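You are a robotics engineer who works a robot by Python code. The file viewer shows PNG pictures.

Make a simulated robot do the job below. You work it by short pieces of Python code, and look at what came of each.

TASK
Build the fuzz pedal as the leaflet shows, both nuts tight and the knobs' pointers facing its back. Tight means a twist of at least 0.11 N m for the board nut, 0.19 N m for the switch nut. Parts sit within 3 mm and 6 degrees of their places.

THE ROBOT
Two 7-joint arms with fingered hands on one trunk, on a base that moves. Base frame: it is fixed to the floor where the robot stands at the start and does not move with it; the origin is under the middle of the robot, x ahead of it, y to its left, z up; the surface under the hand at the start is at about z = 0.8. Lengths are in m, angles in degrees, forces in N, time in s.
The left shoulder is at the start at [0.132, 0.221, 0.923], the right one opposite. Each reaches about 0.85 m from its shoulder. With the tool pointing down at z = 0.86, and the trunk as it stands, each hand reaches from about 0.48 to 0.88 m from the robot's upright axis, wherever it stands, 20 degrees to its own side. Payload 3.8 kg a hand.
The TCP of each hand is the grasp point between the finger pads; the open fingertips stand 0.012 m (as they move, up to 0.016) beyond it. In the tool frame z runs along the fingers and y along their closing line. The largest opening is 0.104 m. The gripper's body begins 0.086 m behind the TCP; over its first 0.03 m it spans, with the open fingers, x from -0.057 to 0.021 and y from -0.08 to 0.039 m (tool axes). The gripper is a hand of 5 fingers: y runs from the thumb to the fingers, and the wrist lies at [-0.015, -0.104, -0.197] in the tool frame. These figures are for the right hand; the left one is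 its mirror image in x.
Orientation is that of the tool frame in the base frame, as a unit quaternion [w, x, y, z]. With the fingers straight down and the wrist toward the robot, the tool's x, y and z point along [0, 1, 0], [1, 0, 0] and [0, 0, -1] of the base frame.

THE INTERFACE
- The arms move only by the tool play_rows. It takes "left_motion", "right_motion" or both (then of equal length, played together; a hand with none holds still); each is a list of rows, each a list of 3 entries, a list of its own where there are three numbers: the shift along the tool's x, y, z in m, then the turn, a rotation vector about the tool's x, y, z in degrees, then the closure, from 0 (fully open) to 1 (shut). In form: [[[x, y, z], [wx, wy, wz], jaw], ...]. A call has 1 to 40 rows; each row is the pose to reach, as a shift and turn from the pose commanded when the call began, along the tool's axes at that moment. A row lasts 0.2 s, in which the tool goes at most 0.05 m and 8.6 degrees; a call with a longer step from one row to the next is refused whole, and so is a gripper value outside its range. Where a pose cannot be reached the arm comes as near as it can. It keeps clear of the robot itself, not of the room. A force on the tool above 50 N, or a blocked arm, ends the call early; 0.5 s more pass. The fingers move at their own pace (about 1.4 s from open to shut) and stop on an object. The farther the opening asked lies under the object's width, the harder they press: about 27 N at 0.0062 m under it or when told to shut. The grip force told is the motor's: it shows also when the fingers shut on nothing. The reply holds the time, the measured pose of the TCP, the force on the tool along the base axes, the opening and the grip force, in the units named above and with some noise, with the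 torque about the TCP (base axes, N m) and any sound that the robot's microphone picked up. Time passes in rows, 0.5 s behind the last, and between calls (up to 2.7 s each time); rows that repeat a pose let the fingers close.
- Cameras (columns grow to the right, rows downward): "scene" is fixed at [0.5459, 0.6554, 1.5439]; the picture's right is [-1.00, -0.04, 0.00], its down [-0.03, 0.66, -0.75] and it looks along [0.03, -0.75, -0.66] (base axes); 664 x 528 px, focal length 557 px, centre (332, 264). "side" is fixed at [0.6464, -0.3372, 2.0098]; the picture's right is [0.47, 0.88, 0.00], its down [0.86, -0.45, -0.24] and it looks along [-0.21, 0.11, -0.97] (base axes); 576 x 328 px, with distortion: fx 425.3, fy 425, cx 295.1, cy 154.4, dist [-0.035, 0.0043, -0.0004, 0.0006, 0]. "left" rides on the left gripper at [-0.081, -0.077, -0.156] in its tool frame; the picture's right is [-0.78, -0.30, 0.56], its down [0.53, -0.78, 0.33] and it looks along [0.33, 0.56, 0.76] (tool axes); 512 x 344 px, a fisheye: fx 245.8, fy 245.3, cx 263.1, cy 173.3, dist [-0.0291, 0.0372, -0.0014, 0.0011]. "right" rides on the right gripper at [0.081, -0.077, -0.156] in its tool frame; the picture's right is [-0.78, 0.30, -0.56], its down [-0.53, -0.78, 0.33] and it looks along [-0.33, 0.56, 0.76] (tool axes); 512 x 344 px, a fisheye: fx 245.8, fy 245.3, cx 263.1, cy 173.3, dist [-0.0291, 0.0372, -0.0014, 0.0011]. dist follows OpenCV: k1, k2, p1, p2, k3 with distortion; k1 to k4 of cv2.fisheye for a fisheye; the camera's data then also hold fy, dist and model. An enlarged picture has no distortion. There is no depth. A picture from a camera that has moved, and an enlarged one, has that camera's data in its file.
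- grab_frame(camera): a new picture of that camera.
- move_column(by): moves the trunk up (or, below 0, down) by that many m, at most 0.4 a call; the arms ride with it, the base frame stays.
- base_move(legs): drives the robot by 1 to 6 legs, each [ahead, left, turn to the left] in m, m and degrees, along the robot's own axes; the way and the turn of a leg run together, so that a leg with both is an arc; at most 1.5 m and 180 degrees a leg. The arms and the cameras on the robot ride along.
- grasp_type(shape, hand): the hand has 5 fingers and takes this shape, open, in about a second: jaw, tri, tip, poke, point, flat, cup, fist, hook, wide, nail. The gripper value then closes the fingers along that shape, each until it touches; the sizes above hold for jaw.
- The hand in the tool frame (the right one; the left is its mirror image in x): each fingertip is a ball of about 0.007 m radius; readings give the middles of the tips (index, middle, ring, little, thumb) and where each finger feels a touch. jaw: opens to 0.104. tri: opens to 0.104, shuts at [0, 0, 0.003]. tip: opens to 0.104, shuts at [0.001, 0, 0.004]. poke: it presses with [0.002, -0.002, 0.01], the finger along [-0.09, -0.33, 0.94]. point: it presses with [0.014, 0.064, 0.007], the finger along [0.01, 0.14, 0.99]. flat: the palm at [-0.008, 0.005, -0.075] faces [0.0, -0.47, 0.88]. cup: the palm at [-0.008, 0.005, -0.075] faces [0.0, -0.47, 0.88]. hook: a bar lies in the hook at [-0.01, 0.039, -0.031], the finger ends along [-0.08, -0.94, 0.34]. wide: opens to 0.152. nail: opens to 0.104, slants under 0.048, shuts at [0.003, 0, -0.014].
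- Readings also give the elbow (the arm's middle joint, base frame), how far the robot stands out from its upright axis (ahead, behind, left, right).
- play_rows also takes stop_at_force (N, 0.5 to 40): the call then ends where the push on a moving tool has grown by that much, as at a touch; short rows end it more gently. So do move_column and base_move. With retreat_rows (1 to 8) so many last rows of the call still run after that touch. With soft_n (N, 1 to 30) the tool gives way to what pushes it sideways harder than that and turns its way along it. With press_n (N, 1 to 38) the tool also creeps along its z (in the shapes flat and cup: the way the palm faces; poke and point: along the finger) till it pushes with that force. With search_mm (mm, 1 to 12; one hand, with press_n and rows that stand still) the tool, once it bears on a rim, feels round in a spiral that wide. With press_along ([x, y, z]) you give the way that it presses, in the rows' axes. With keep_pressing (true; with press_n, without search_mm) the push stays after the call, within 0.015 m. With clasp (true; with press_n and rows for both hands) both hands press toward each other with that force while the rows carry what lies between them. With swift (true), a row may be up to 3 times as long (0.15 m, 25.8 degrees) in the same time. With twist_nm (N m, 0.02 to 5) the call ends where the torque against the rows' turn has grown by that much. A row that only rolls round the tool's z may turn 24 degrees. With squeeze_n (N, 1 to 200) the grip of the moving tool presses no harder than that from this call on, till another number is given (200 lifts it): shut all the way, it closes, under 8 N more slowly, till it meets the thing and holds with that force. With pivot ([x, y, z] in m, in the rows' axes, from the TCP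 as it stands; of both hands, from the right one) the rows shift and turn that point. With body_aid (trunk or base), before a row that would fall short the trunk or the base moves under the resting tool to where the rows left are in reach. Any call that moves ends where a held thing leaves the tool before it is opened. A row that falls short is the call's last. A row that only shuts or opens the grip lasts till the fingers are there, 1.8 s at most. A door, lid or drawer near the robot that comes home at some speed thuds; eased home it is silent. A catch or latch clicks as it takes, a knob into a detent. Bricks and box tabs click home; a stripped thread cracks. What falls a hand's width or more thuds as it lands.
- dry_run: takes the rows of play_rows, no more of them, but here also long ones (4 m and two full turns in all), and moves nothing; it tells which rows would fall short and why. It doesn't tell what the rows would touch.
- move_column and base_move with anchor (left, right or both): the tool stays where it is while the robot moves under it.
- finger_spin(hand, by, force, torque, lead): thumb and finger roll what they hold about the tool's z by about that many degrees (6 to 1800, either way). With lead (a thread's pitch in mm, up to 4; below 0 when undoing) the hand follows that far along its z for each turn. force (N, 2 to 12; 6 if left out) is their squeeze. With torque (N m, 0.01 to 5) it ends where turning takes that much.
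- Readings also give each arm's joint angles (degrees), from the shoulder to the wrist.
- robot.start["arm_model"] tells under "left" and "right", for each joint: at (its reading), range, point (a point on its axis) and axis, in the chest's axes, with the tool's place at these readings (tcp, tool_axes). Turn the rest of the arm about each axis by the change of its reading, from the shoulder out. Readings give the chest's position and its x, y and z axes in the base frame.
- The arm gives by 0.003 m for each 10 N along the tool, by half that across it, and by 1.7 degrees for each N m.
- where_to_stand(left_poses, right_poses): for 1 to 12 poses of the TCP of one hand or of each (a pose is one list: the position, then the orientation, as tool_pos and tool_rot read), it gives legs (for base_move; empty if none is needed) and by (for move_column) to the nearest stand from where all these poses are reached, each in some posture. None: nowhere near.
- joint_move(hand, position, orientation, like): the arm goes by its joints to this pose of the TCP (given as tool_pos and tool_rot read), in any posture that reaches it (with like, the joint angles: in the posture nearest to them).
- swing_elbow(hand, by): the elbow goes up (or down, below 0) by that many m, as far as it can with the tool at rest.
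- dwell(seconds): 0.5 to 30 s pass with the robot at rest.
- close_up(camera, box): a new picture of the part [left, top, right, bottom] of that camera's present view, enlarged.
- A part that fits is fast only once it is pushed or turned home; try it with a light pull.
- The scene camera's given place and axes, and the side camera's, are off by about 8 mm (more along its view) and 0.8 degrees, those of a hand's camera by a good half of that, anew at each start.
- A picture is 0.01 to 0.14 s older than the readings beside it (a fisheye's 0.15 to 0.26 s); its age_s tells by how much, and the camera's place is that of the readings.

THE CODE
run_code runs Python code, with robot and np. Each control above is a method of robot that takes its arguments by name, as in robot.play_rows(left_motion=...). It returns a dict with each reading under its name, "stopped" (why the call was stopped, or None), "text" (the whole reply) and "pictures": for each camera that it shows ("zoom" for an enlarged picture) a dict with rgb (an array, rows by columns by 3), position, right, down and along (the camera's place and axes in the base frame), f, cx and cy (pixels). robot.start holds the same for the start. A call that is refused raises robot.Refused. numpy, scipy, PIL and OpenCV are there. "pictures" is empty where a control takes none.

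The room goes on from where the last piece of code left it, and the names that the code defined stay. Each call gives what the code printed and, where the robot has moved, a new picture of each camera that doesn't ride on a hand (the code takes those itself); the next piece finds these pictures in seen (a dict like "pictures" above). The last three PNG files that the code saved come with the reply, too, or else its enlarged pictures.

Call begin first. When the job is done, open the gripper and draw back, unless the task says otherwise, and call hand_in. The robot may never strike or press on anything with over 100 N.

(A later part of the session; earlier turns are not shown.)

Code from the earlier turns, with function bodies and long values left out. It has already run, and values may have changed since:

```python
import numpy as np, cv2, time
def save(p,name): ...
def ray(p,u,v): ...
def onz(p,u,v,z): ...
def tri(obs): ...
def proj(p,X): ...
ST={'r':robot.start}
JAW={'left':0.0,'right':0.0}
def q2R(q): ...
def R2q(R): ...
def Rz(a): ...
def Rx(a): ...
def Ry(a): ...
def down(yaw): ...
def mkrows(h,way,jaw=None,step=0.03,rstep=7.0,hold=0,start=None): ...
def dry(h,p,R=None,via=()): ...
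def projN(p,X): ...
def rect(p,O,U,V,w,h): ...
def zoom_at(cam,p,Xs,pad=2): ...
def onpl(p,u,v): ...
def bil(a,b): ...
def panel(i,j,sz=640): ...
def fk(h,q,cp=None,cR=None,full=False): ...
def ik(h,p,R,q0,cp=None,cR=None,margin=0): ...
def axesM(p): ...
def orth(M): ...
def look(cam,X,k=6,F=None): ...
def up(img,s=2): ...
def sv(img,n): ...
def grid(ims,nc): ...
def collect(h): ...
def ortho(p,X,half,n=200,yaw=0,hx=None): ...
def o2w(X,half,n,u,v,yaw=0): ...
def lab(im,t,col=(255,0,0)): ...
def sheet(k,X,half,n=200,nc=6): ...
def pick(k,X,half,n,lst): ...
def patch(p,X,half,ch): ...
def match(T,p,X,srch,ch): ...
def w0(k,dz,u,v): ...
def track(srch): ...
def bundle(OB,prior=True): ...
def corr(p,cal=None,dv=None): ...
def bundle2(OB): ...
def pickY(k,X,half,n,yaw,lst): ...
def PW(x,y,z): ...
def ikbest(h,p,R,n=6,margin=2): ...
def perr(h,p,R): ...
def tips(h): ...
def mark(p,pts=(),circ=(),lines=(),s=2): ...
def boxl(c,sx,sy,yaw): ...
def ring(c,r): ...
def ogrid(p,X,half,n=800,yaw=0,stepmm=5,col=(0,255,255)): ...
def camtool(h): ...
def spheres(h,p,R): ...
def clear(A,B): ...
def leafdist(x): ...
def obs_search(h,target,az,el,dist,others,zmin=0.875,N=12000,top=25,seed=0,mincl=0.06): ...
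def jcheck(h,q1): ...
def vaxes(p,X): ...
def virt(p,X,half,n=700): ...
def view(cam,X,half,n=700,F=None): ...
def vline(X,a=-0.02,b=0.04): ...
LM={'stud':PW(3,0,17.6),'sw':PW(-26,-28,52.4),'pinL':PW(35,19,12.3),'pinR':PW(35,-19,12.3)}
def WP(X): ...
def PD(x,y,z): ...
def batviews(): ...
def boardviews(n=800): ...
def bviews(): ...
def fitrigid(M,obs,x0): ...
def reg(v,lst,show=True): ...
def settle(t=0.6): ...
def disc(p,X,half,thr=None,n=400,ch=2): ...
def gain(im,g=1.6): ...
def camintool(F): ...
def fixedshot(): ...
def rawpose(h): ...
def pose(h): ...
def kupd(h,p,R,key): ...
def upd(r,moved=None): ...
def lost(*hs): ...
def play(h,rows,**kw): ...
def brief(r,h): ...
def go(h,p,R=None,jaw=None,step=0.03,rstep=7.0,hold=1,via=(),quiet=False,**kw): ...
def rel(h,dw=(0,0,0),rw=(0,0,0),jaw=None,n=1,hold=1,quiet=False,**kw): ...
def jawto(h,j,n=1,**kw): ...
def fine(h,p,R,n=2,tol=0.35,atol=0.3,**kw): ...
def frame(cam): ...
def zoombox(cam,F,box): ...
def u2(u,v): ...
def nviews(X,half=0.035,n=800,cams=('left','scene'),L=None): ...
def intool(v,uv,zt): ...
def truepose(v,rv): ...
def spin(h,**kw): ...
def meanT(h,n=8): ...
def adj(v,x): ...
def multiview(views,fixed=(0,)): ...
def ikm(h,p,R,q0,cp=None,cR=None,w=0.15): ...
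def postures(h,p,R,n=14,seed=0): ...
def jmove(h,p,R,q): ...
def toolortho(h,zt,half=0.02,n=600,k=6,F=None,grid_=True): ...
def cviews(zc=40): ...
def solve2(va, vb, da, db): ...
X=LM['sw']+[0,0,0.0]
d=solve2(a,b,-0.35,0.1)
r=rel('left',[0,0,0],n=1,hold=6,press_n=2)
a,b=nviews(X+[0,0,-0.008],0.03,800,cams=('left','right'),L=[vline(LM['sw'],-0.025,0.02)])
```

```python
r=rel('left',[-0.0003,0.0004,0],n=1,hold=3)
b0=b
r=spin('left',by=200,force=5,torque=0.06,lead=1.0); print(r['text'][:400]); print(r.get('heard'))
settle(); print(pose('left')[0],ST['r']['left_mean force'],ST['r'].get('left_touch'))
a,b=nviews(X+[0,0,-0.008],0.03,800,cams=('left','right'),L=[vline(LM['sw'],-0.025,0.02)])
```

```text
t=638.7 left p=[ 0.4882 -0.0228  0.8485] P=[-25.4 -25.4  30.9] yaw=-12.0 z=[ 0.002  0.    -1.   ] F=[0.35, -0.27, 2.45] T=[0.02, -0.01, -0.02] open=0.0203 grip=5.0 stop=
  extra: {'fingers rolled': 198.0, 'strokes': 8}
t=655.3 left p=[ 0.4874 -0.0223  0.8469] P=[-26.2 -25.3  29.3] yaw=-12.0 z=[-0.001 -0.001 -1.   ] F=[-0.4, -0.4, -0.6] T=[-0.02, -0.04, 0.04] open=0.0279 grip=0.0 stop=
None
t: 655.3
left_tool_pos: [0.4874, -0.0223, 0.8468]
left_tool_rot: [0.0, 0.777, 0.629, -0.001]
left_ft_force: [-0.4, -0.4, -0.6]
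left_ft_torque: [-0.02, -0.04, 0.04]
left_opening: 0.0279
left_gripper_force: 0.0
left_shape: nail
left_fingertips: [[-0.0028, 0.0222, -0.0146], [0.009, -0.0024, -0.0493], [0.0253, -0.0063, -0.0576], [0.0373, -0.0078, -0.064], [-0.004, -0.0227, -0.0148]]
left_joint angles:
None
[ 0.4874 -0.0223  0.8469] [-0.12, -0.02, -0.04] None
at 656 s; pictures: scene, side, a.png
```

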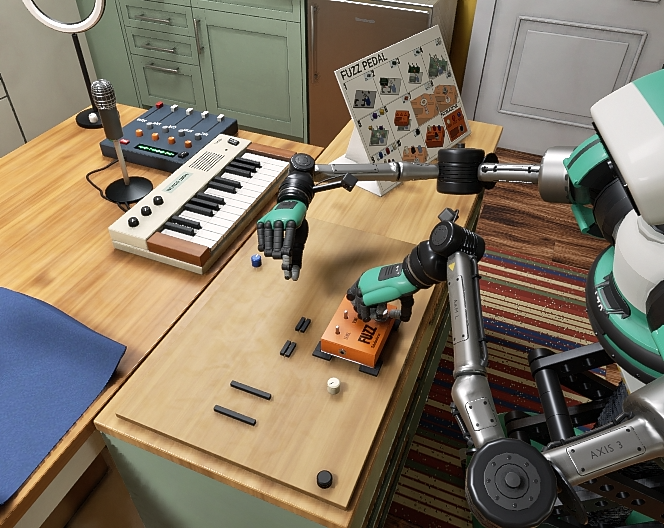

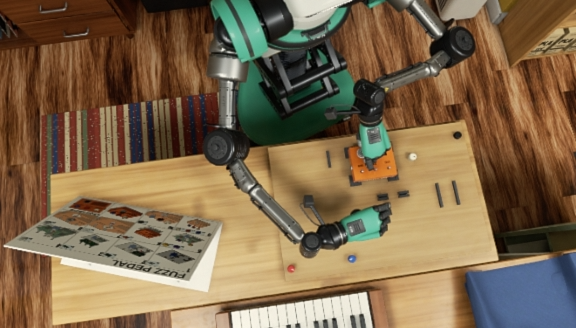

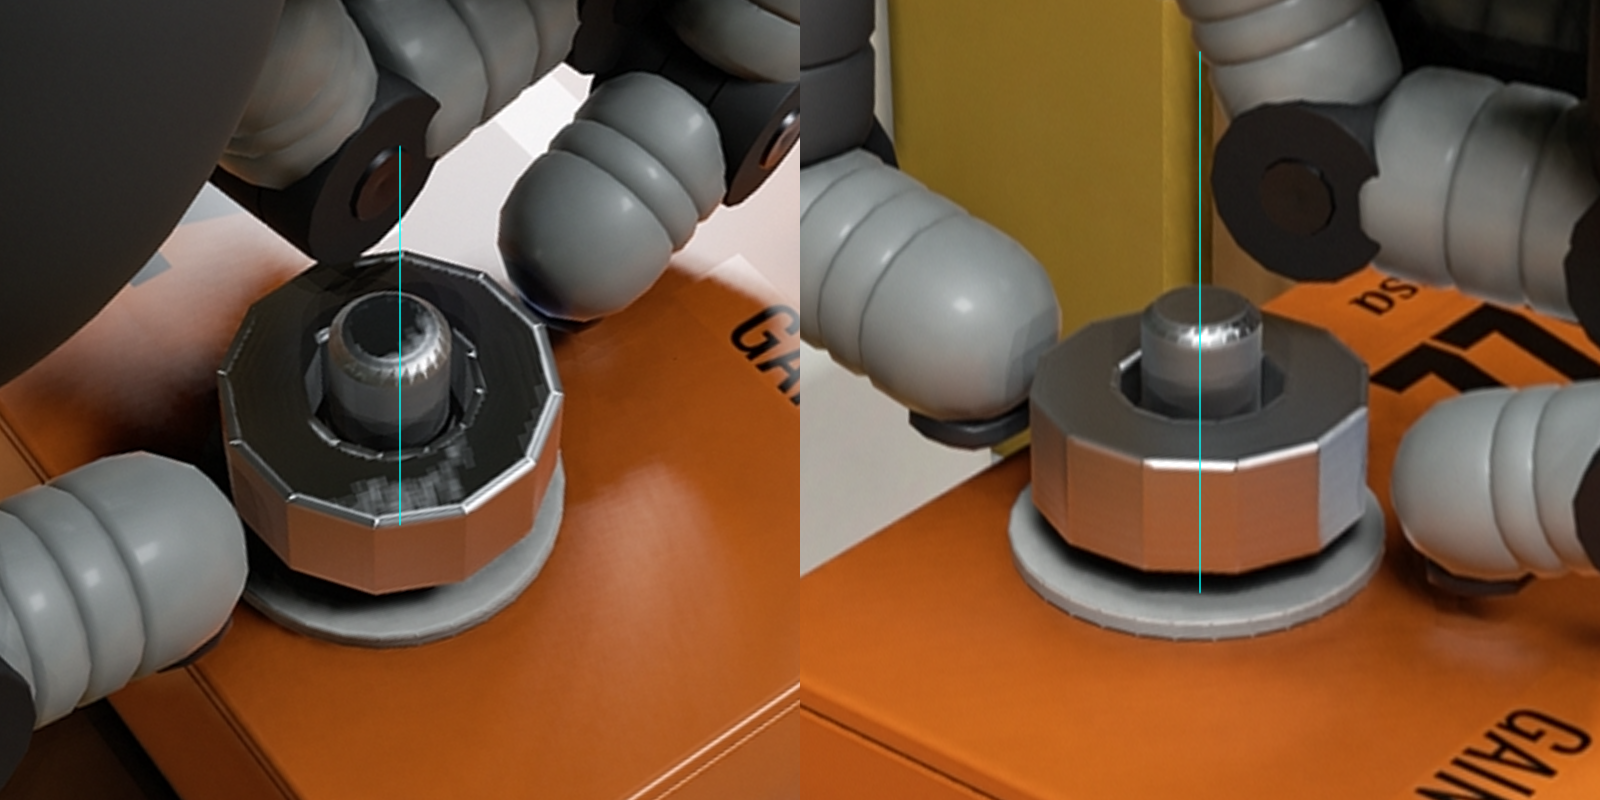

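```python
p,R=pose('left')
SWc=p+R@np.array([-0.0026,-0.0004,0]); print(SWc)
jawto('left',0.66)
rel('left',[0,0,0.055],n=5,hold=1,quiet=True)
r=robot.grasp_type(shape='tip',hand='left'); upd(r); JAW['left']=0.0
R=down(-2)
SWx=np.array([0.4865,-0.0249,0.8705])
pg=SWx-R@np.array([0.0,-0.001,0]); pg[2]=0.8176+0.0465
go('left',pg+[0,0,0.035],R,jaw=0.67,step=0.01,hold=5)
go('left',pg+[0,0,0.004],R,step=0.005,stop_at_force=2,hold=2)
settle()
print(ST['r']['left_fingertips'],ST['r'].get('left_touch'),ST['r']['left_elbow'])
a,b=nviews(X+[0,0,-0.008],0.035,800,cams=('left','right'),L=[vline(LM['sw'],-0.025,0.02)])
p,R=pose('left')
sv(toolortho('left',p[2]-0.8176-0.0465,0.03,700),'b.png')
```

```text
[ 0.4867 -0.0242  0.8466]
t=660.8 left p=[ 0.487  -0.0251  0.8992] P=[-25.7 -28.   81.6] yaw=-2.0 z=[ 0.002 -0.001 -1.   ] F=[-0.21, -0.12, 0.02] T=[0.0, -0.02, -0.03] open=0.0353 grip=0.1 stop=
t=662.7 left p=[ 0.4874 -0.025   0.868 ] P=[-25.3 -27.8  50.4] yaw=-2.0 z=[ 0.001 -0.001 -1.   ] F=[0.1, 0.08, 0.22] T=[-0.02, 0.0, 0.0] open=0.0361 grip=0.1 stop=
[[0.0007, 0.0247, 0.0045], [0.009, -0.0043, -0.0476], [0.0251, -0.0062, -0.0551], [0.0363, -0.0077, -0.0619], [0.0002, -0.0252, 0.0029]] None [0.3756, 0.3002, 0.9845]
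at 663 s; pictures: scene, side, a.png, b.png
```

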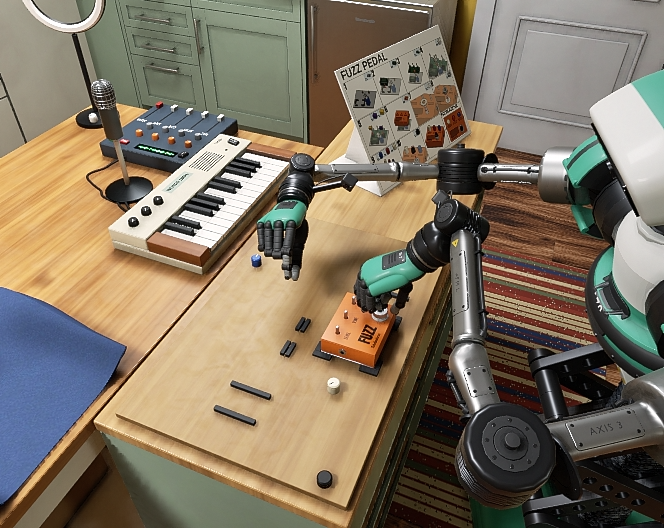

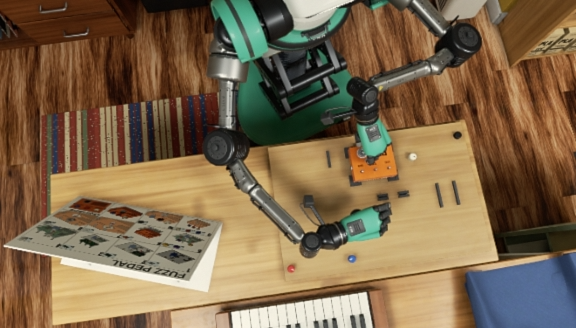

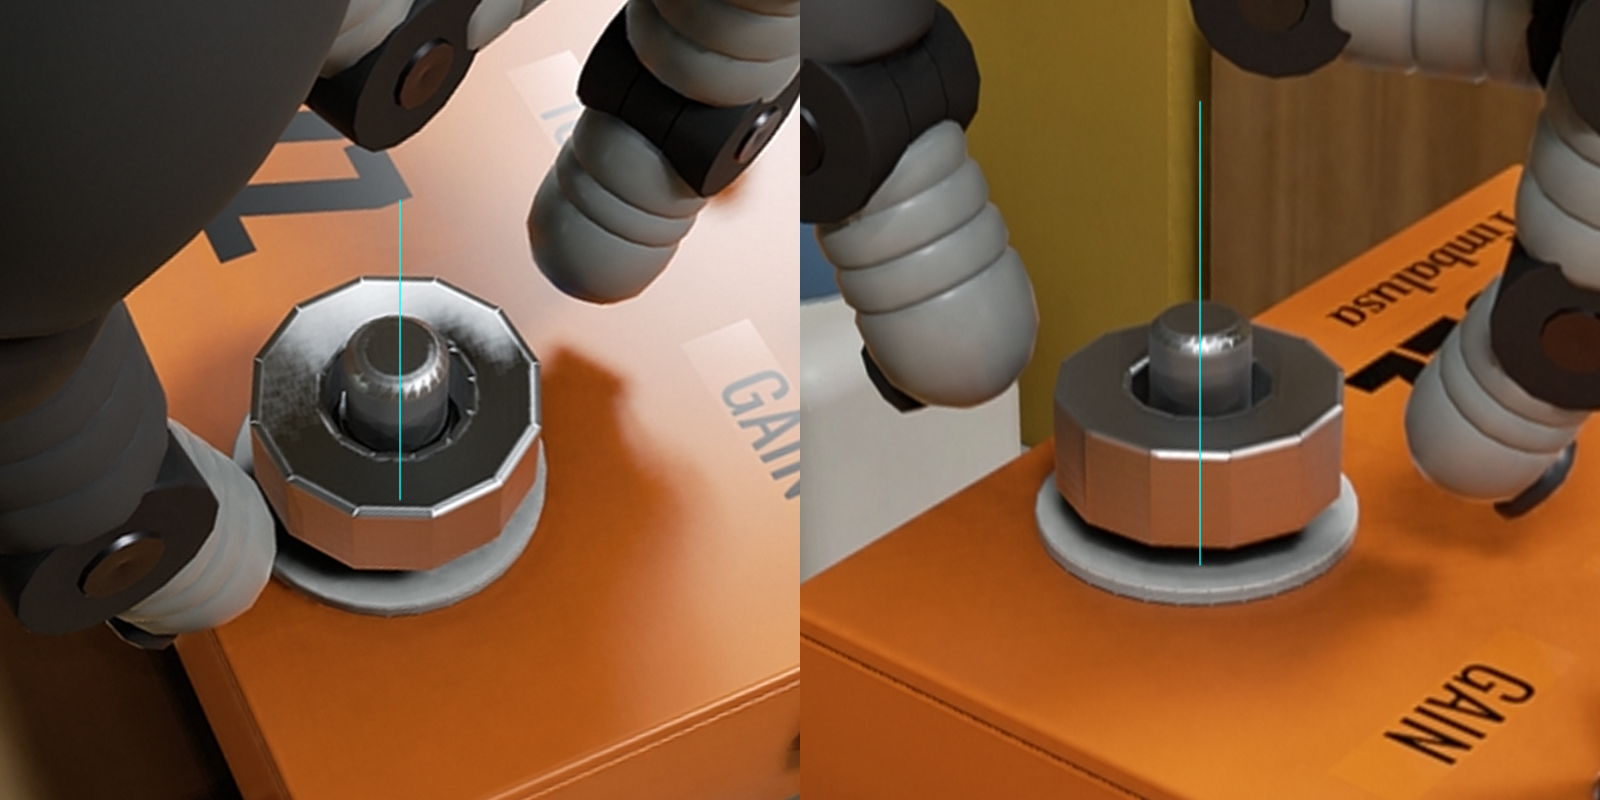

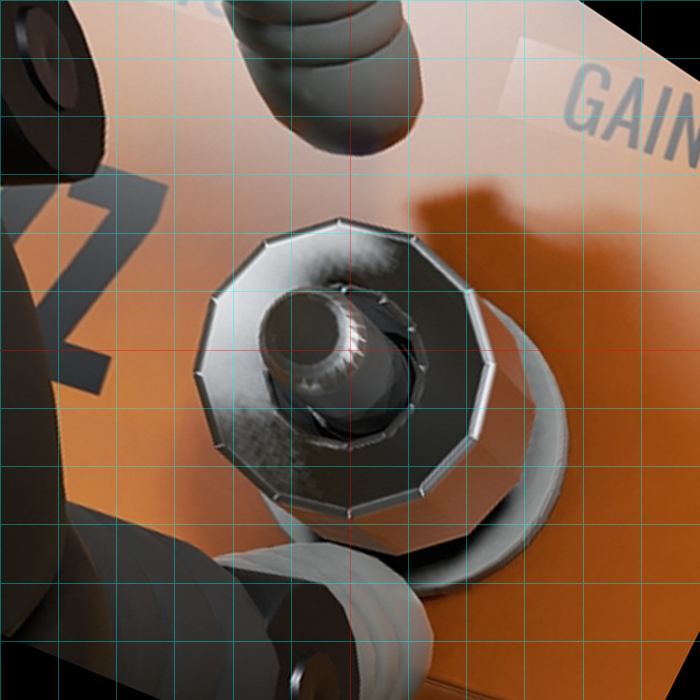

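```python
p,R=pose('left')
rel('left',R@np.array([0.0003,-0.0005,0])+[0,0,-0.0038],n=4,hold=2,stop_at_force=2)
r=spin('left',by=420,force=6,torque=0.06,lead=0.3); print(r.get('heard'))
settle(); print(pose('left')[0],ST['r']['left_mean force'],ST['r'].get('left_touch'))
a,b=nviews(X+[0,0,-0.008],0.03,800,cams=('left','right'),L=[vline(LM['sw'],-0.025,0.02)])
```

```text
t=664.7 left p=[ 0.4874 -0.0251  0.8642] P=[-25.3 -27.9  46.6] yaw=-2.0 z=[ 0.003 -0.001 -1.   ] F=[-0.16, 0.11, 0.38] T=[-0.01, 0.01, -0.04] open=0.0361 grip=0.1 stop=
  extra: {'fingers rolled': 419.0, 'strokes': 12}
t=691.5 left p=[ 0.4877 -0.0253  0.8644] P=[-25.  -28.   46.8] yaw=-1.9 z=[ 0.004 -0.001 -1.   ] F=[0.27, 0.44, 0.39] T=[0.02, -0.01, 0.02] open=0.0333 grip=0.2 stop=
None
None
[ 0.4877 -0.0253  0.8644] [-0.26, -0.01, -0.18] None
at 692 s; pictures: scene, side, a.png
```

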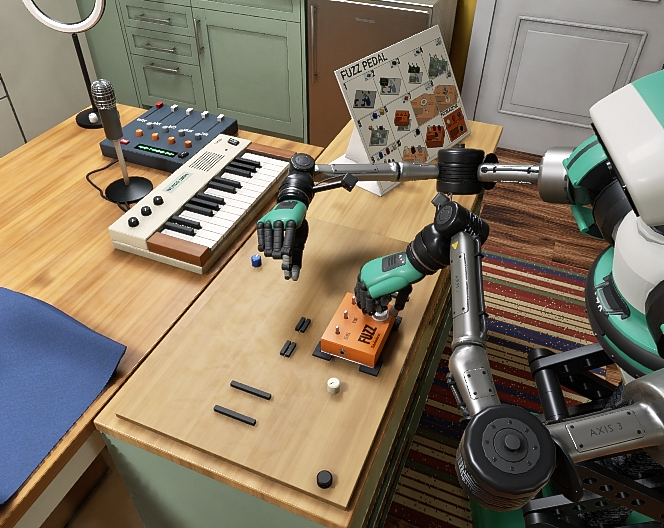

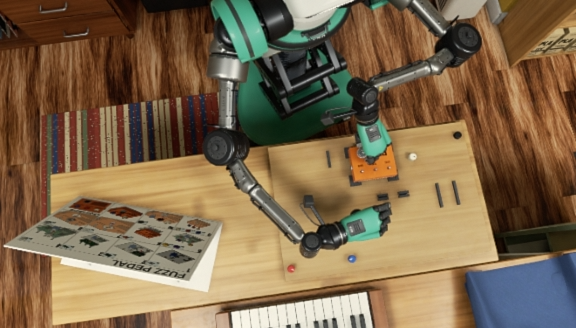

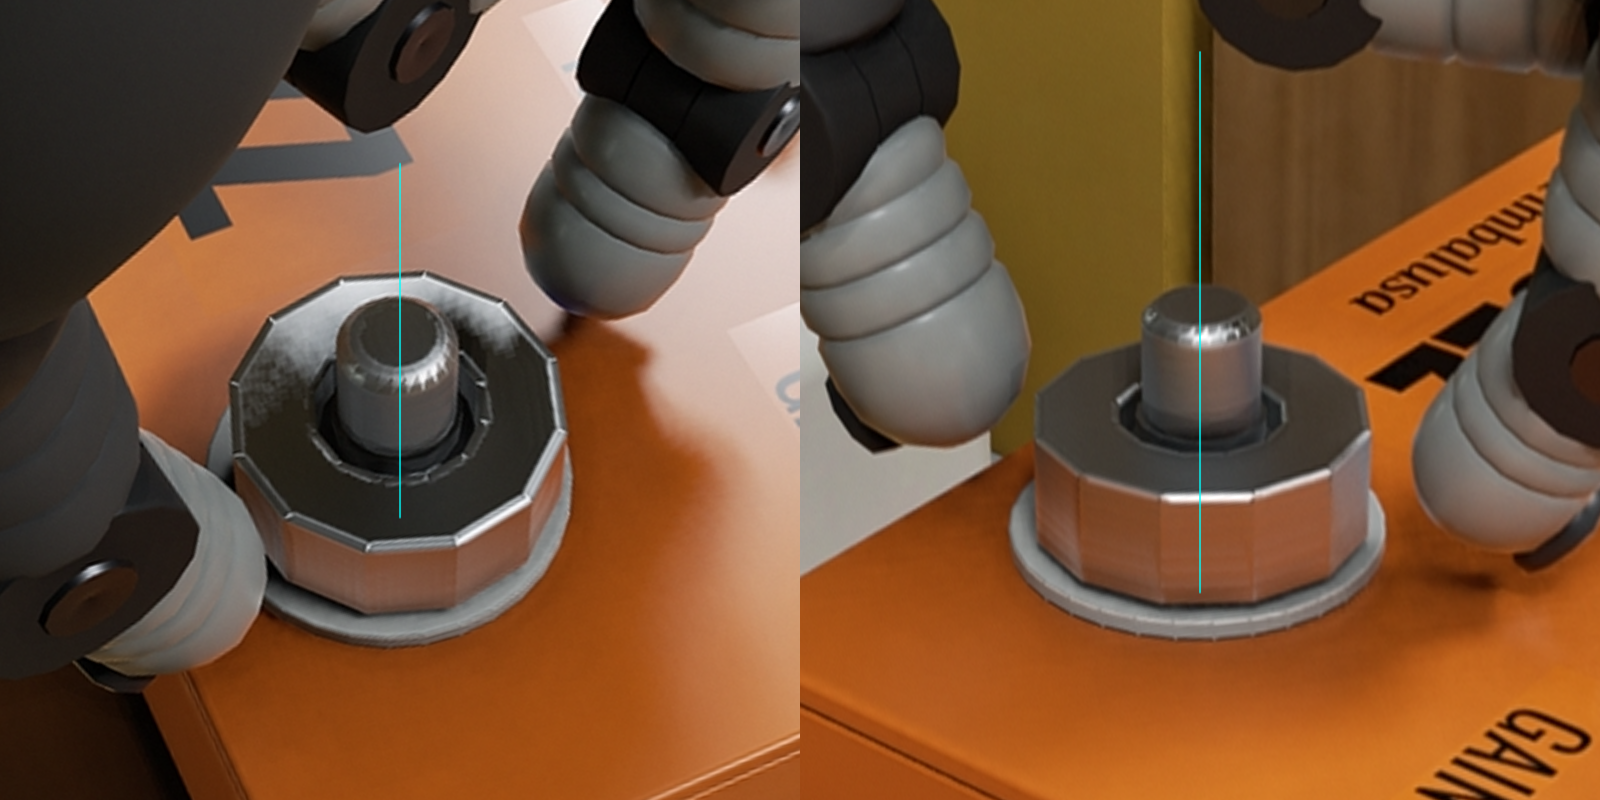

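```python
r=rel('left',[0,0,-0.005],n=10,hold=1,stop_at_force=1.3); print(r.get('left_touch'))
settle(); print(WP(pose('left')[0]),ST['r']['left_mean force'],ST['r'].get('left_touch'))
a,b=nviews(X+[0,0,-0.008],0.035,800,cams=('left','right'),L=[vline(LM['sw'],-0.025,0.02)])
```

```text
t=694.4 left p=[ 0.4885 -0.0252  0.8618] P=[-24.2 -27.6  44.2] yaw=-1.9 z=[ 0.004 -0.001 -1.   ] F=[-0.3, 0.4, 0.9] T=[0.01, -0.04, -0.01] open=0.0353 grip=0.2 stop=stopped in row 9 (left hand): the force on the tool changed by as much
[[-0.0026, 0.0253, 0.0118], None, None, None, None]
[-24.5858 -27.6706  43.8512] [-0.32, -0.33, 2.43] [[-0.0032, 0.0258, 0.0127], None, None, None, None]
at 695 s; pictures: scene, side, a.png
```

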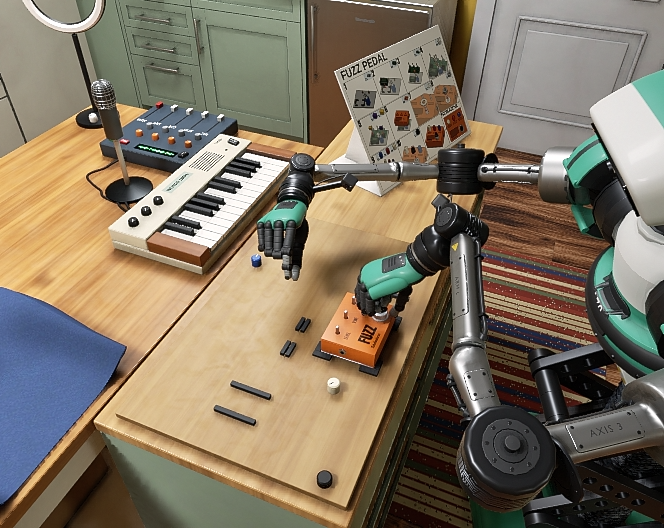

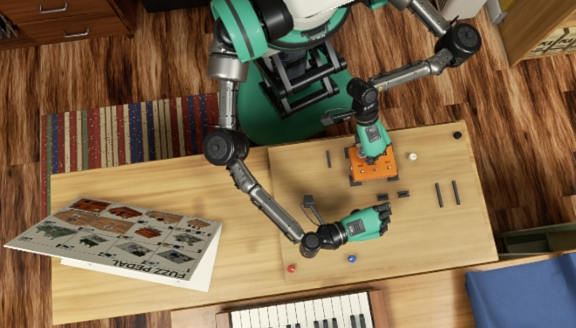

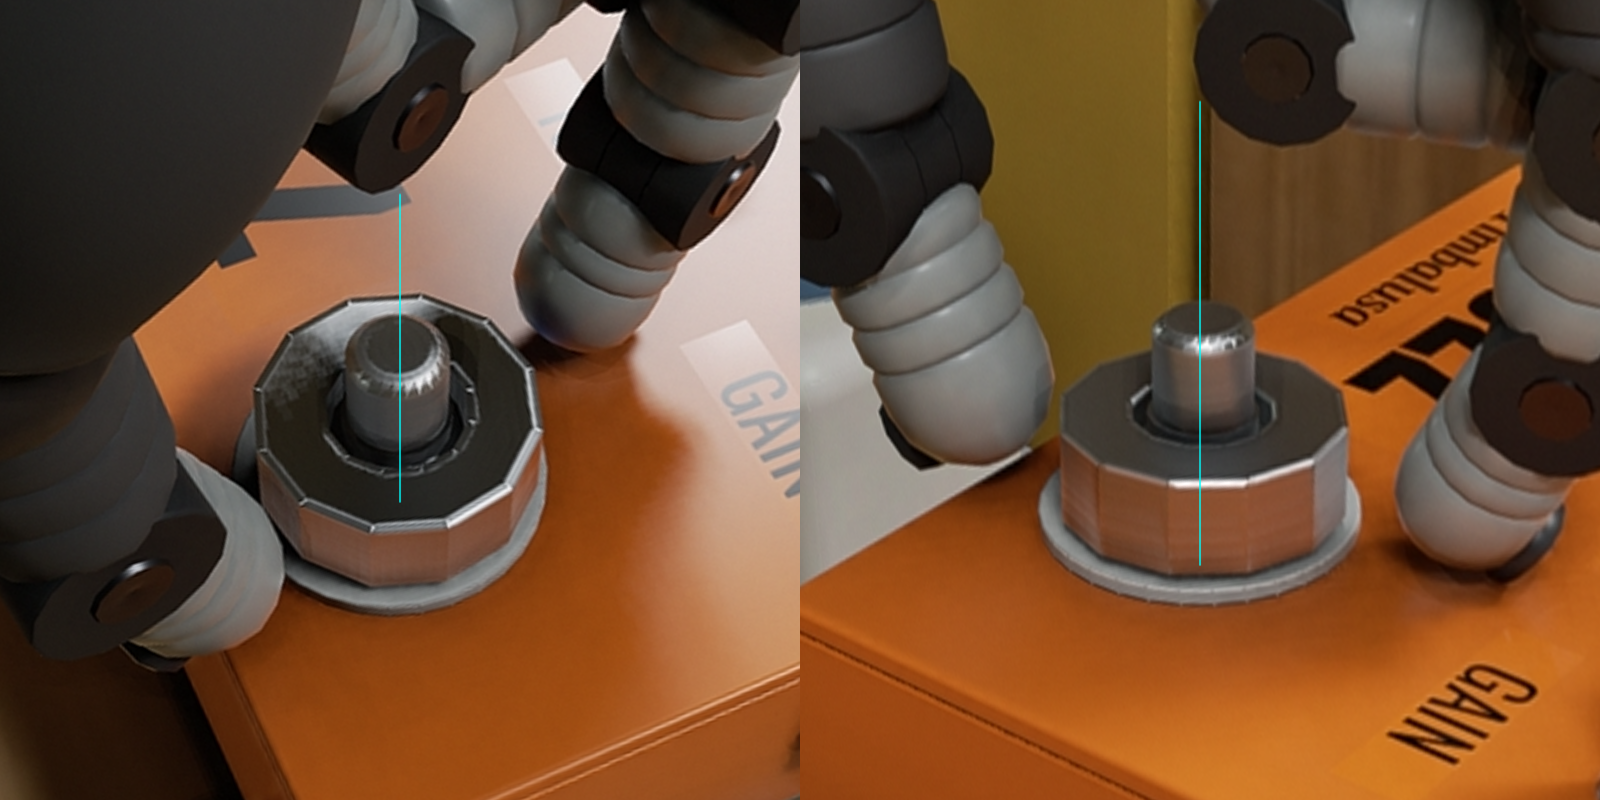

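```python
r=rel('left',[-0.0003,0,0.0013],[0,-2,0],n=2,hold=3); print(r.get('left_touch'))
r=spin('left',by=300,force=7,torque=0.06,lead=0.1); print(r.get('heard')); print(r['text'][-400:])
settle(); print(WP(pose('left')[0]),ST['r']['left_mean force'],ST['r'].get('left_touch'))
a,b=nviews(X+[0,0,-0.008],0.03,800,cams=('left','right'),L=[vline(LM['sw'],-0.025,0.02)])
```

```text
t=696.0 left p=[ 0.4874 -0.0249  0.8627] P=[-25.3 -27.7  45.1] yaw=-2.1 z=[ 0.039 -0.001 -0.999] F=[-0.14, 0.04, 0.32] T=[-0.01, -0.01, 0.02] open=0.0361 grip=0.1 stop=
None
  extra: {'fingers rolled': 196.0, 'strokes': 5}
t=709.4 left p=[ 0.4874 -0.0242  0.8622] P=[-25.6 -27.1  44.6] yaw=-2.3 z=[ 0.036 -0.002 -0.999] F=[-0.65, -0.26, 0.36] T=[0.0, 0.02, -0.01] open=0.0274 grip=0.1 stop=the twist at the wrist rose to the torque asked for
the twist at the wrist rose to the torque asked for
None
]
right_elbow: [0.3326, -0.3719, 0.9363]
trunk travel left (down, up): [-0.117, 0.339]
robot x, y, heading: [-0.0007, -0.0001, -0.4]
stands out: [0.714, 0.322, 0.378, 0.426]
chest position: [0.0468, 0.0132, 1.0352]
chest axes: [[0.9576, -0.011, -0.2881], [0.0073, 0.9999, -0.0137], [0.2882, 0.011, 0.9575]]
fingers rolled: 196.0
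strokes: 5
stopped: the twist at the wrist rose to the torque asked for
[-25.5768 -27.0742  44.6411] [0.17, 0.05, 0.34] None
at 710 s; pictures: scene, side, a.png
```

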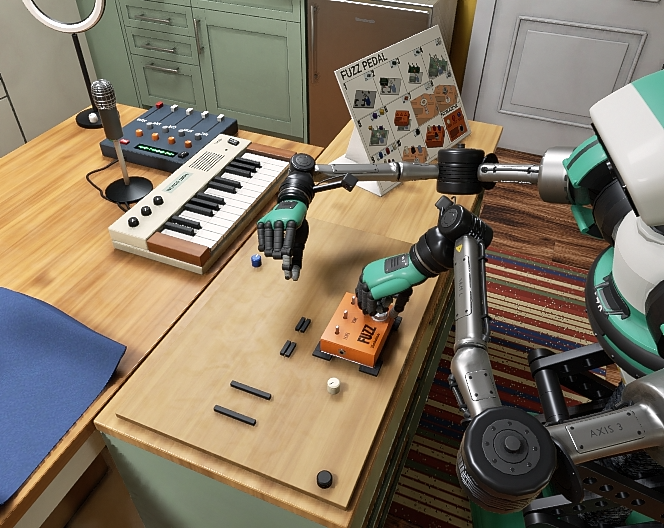

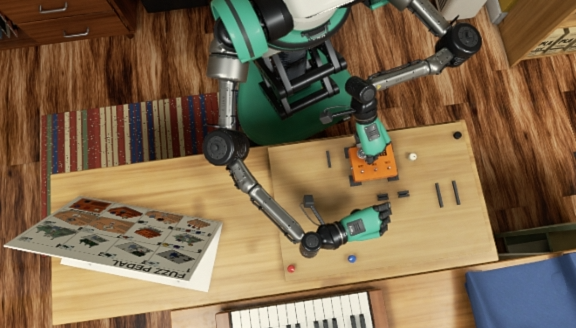

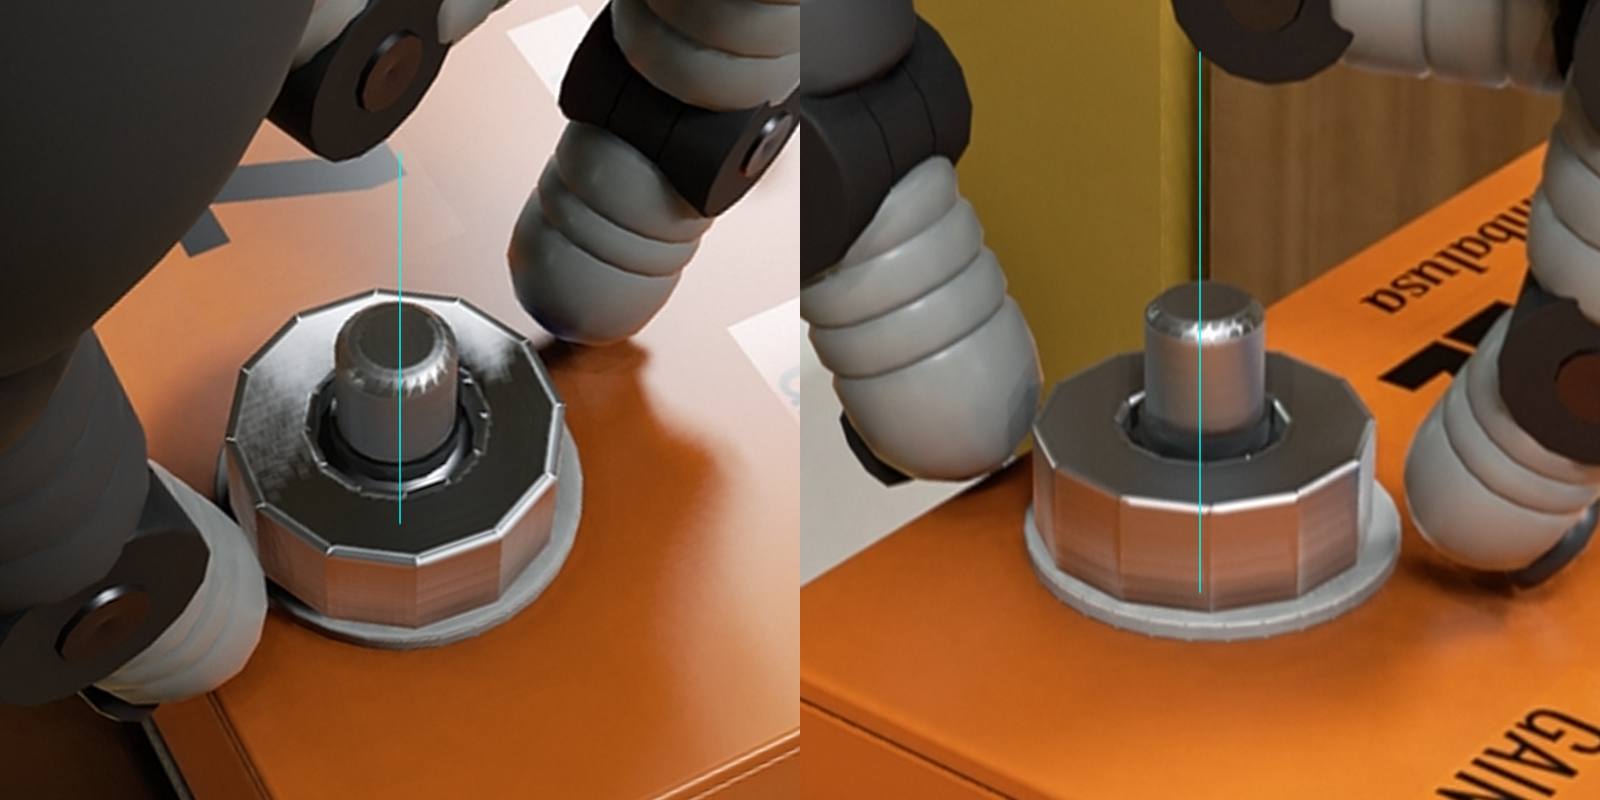

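```python
jawto('left',0.68)
T0,F0=meanT('left',24); print(T0,F0)
p,R=pose('left')
sv(toolortho('left',p[2]-0.8176-0.0435,0.025,700),'b.png')
```

```text
[ 0.002 -0.003  0.002] [ 0.04 -0.05  0.06]
at 723 s; pictures: scene, side, b.png
```

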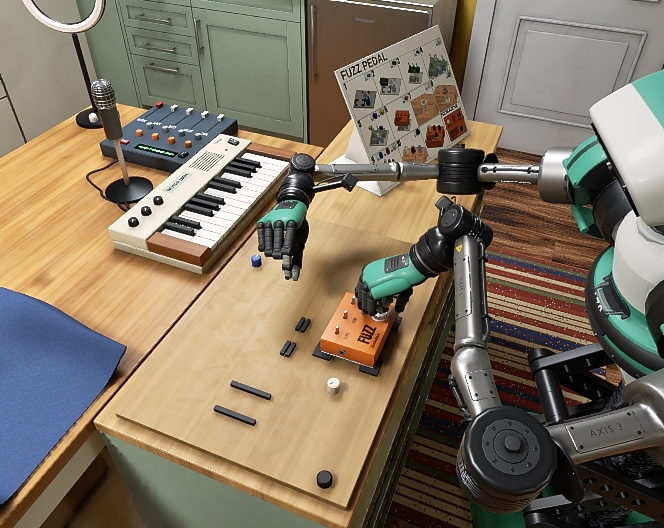

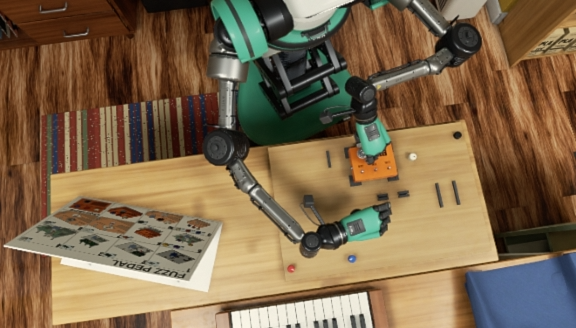

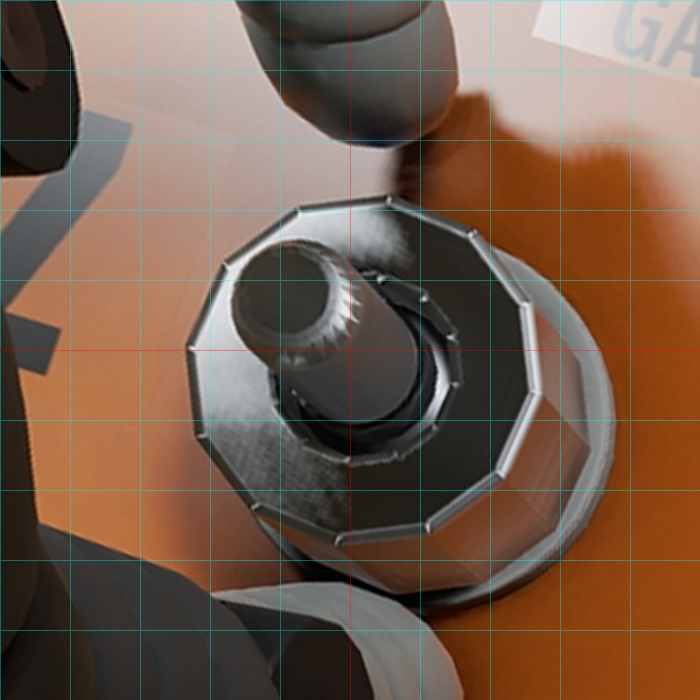

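```python
def turnabout(h,deg,ct,n=None,hold=2,**kw):
    # turn about the world vertical through the tool point ct
    p,R=pose(h); c=p+R@np.array(ct,float); n=n or max(1,int(abs(deg)/2))
    rows=[]
    for i in range(1,n+1):
        M=Rz(deg*i/n); d=R.T@(c+M@(p-c)-p); w=R.T@np.array([0,0,deg*i/n])
        rows.append([d.tolist(),w.tolist(),float(JAW[h])])
    rows+=[rows[-1]]*hold
    r=play(h,rows,**kw); return r
print(Rz(90).round(2))
p,R=pose('left')
rel('left',R@np.array([-0.0005,0,0])+[0,0,0.0002],n=1,hold=1,quiet=True)
ct=[-0.0005,-0.0014,0.0035]
r=turnabout('left',7,ct); brief(r,'left')
r=jawto('left',1.0,n=3,squeeze_n=22); brief(r,'left'); print(r.get('left_touch'),r['left_fingertips'])
print(meanT('left',6))
a,b=nviews(X+[0,0,-0.008],0.03,800,cams=('left','right'),L=[vline(LM['sw'],-0.025,0.02)])
```

```text
[[ 0. -1.  0.]
 [ 1.  0.  0.]
 [ 0.  0.  1.]]
t=724.6 left p=[ 0.4867 -0.0248  0.8627] P=[-26.  -27.8  45.1] yaw=4.9 z=[ 0.036  0.006 -0.999] F=[0.54, 0.26, 0.22] T=[-0.01, -0.02, 0.01] open=0.0329 grip=0.1 stop=
t=726.5 left p=[ 0.488  -0.0259  0.8681] P=[-24.4 -28.5  50.5] yaw=4.7 z=[ 0.039  0.007 -0.999] F=[0.14, 0.06, 2.1] T=[-0.04, 0.0, -0.04] open=0.0163 grip=22.0 stop=
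[[0.003, 0.0112, 0.0097], None, None, None, [0.0024, -0.0134, 0.0077]] [[-0.0006, 0.0094, 0.0016], [0.0084, -0.0032, -0.0563], [0.0245, -0.0073, -0.0629], [0.0366, -0.0069, -0.0688], [0.0001, -0.0114, 0.0008]]
(array([-0.035, -0.013, -0.052]), array([-0.04, -0.38,  8.46]))
at 730 s; pictures: scene, side, a.png
```

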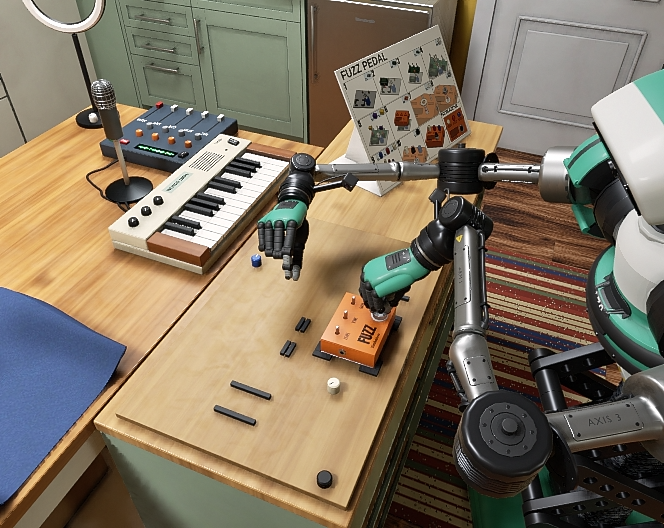

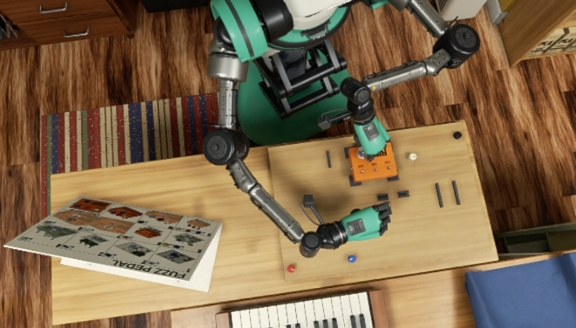

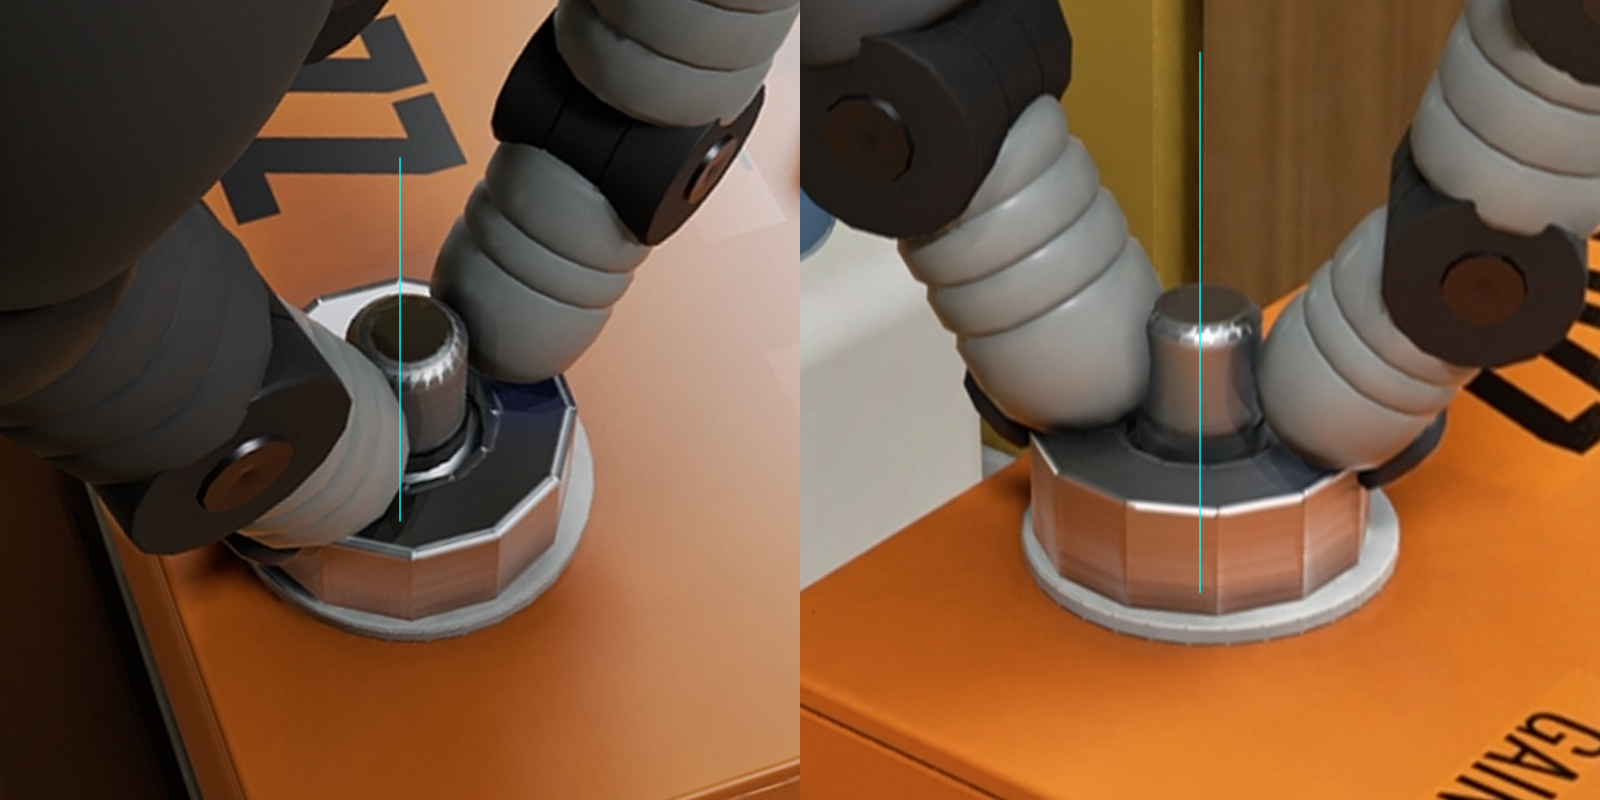

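```python
r=rel('left',[0,0,0.006],n=2,hold=1,jaw=0.85)
r=rel('left',[0,0,0.002],n=1,hold=5,jaw=0.68); print(r.get('left_touch'),r['left_fingertips'])
lost('left'); settle(); settle()
p,R=pose('left'); print(WP(p))
sv(toolortho('left',p[2]-0.8176-0.0435,0.025,700),'b.png')
a,b=nviews(X+[0,0,-0.008],0.03,800,cams=('left','right'),L=[vline(LM['sw'],-0.025,0.02)])
```

```text
t=730.6 left p=[ 0.4878 -0.0239  0.8708] P=[-25.3 -26.6  53.2] yaw=5.1 z=[ 0.033  0.003 -0.999] F=[0.8, -0.6, 1.8] T=[0.0, 0.0, 0.02] open=0.0146 grip=0.1 stop=
t=731.9 left p=[ 0.4875 -0.025   0.8716] P=[-25.3 -27.8  54. ] yaw=5.1 z=[ 0.032  0.004 -0.999] F=[-0.05, 0.03, -0.19] T=[-0.02, 0.01, 0.02] open=0.0352 grip=0.0 stop=
None [[0.0, 0.0232, 0.0045], [0.0086, -0.004, -0.0472], [0.025, -0.0069, -0.0546], [0.0357, -0.0075, -0.0617], [-0.0001, -0.0248, 0.0029]]
[-25.2654 -28.7695  52.9783]
at 733 s; pictures: scene, side, b.png, a.png
```

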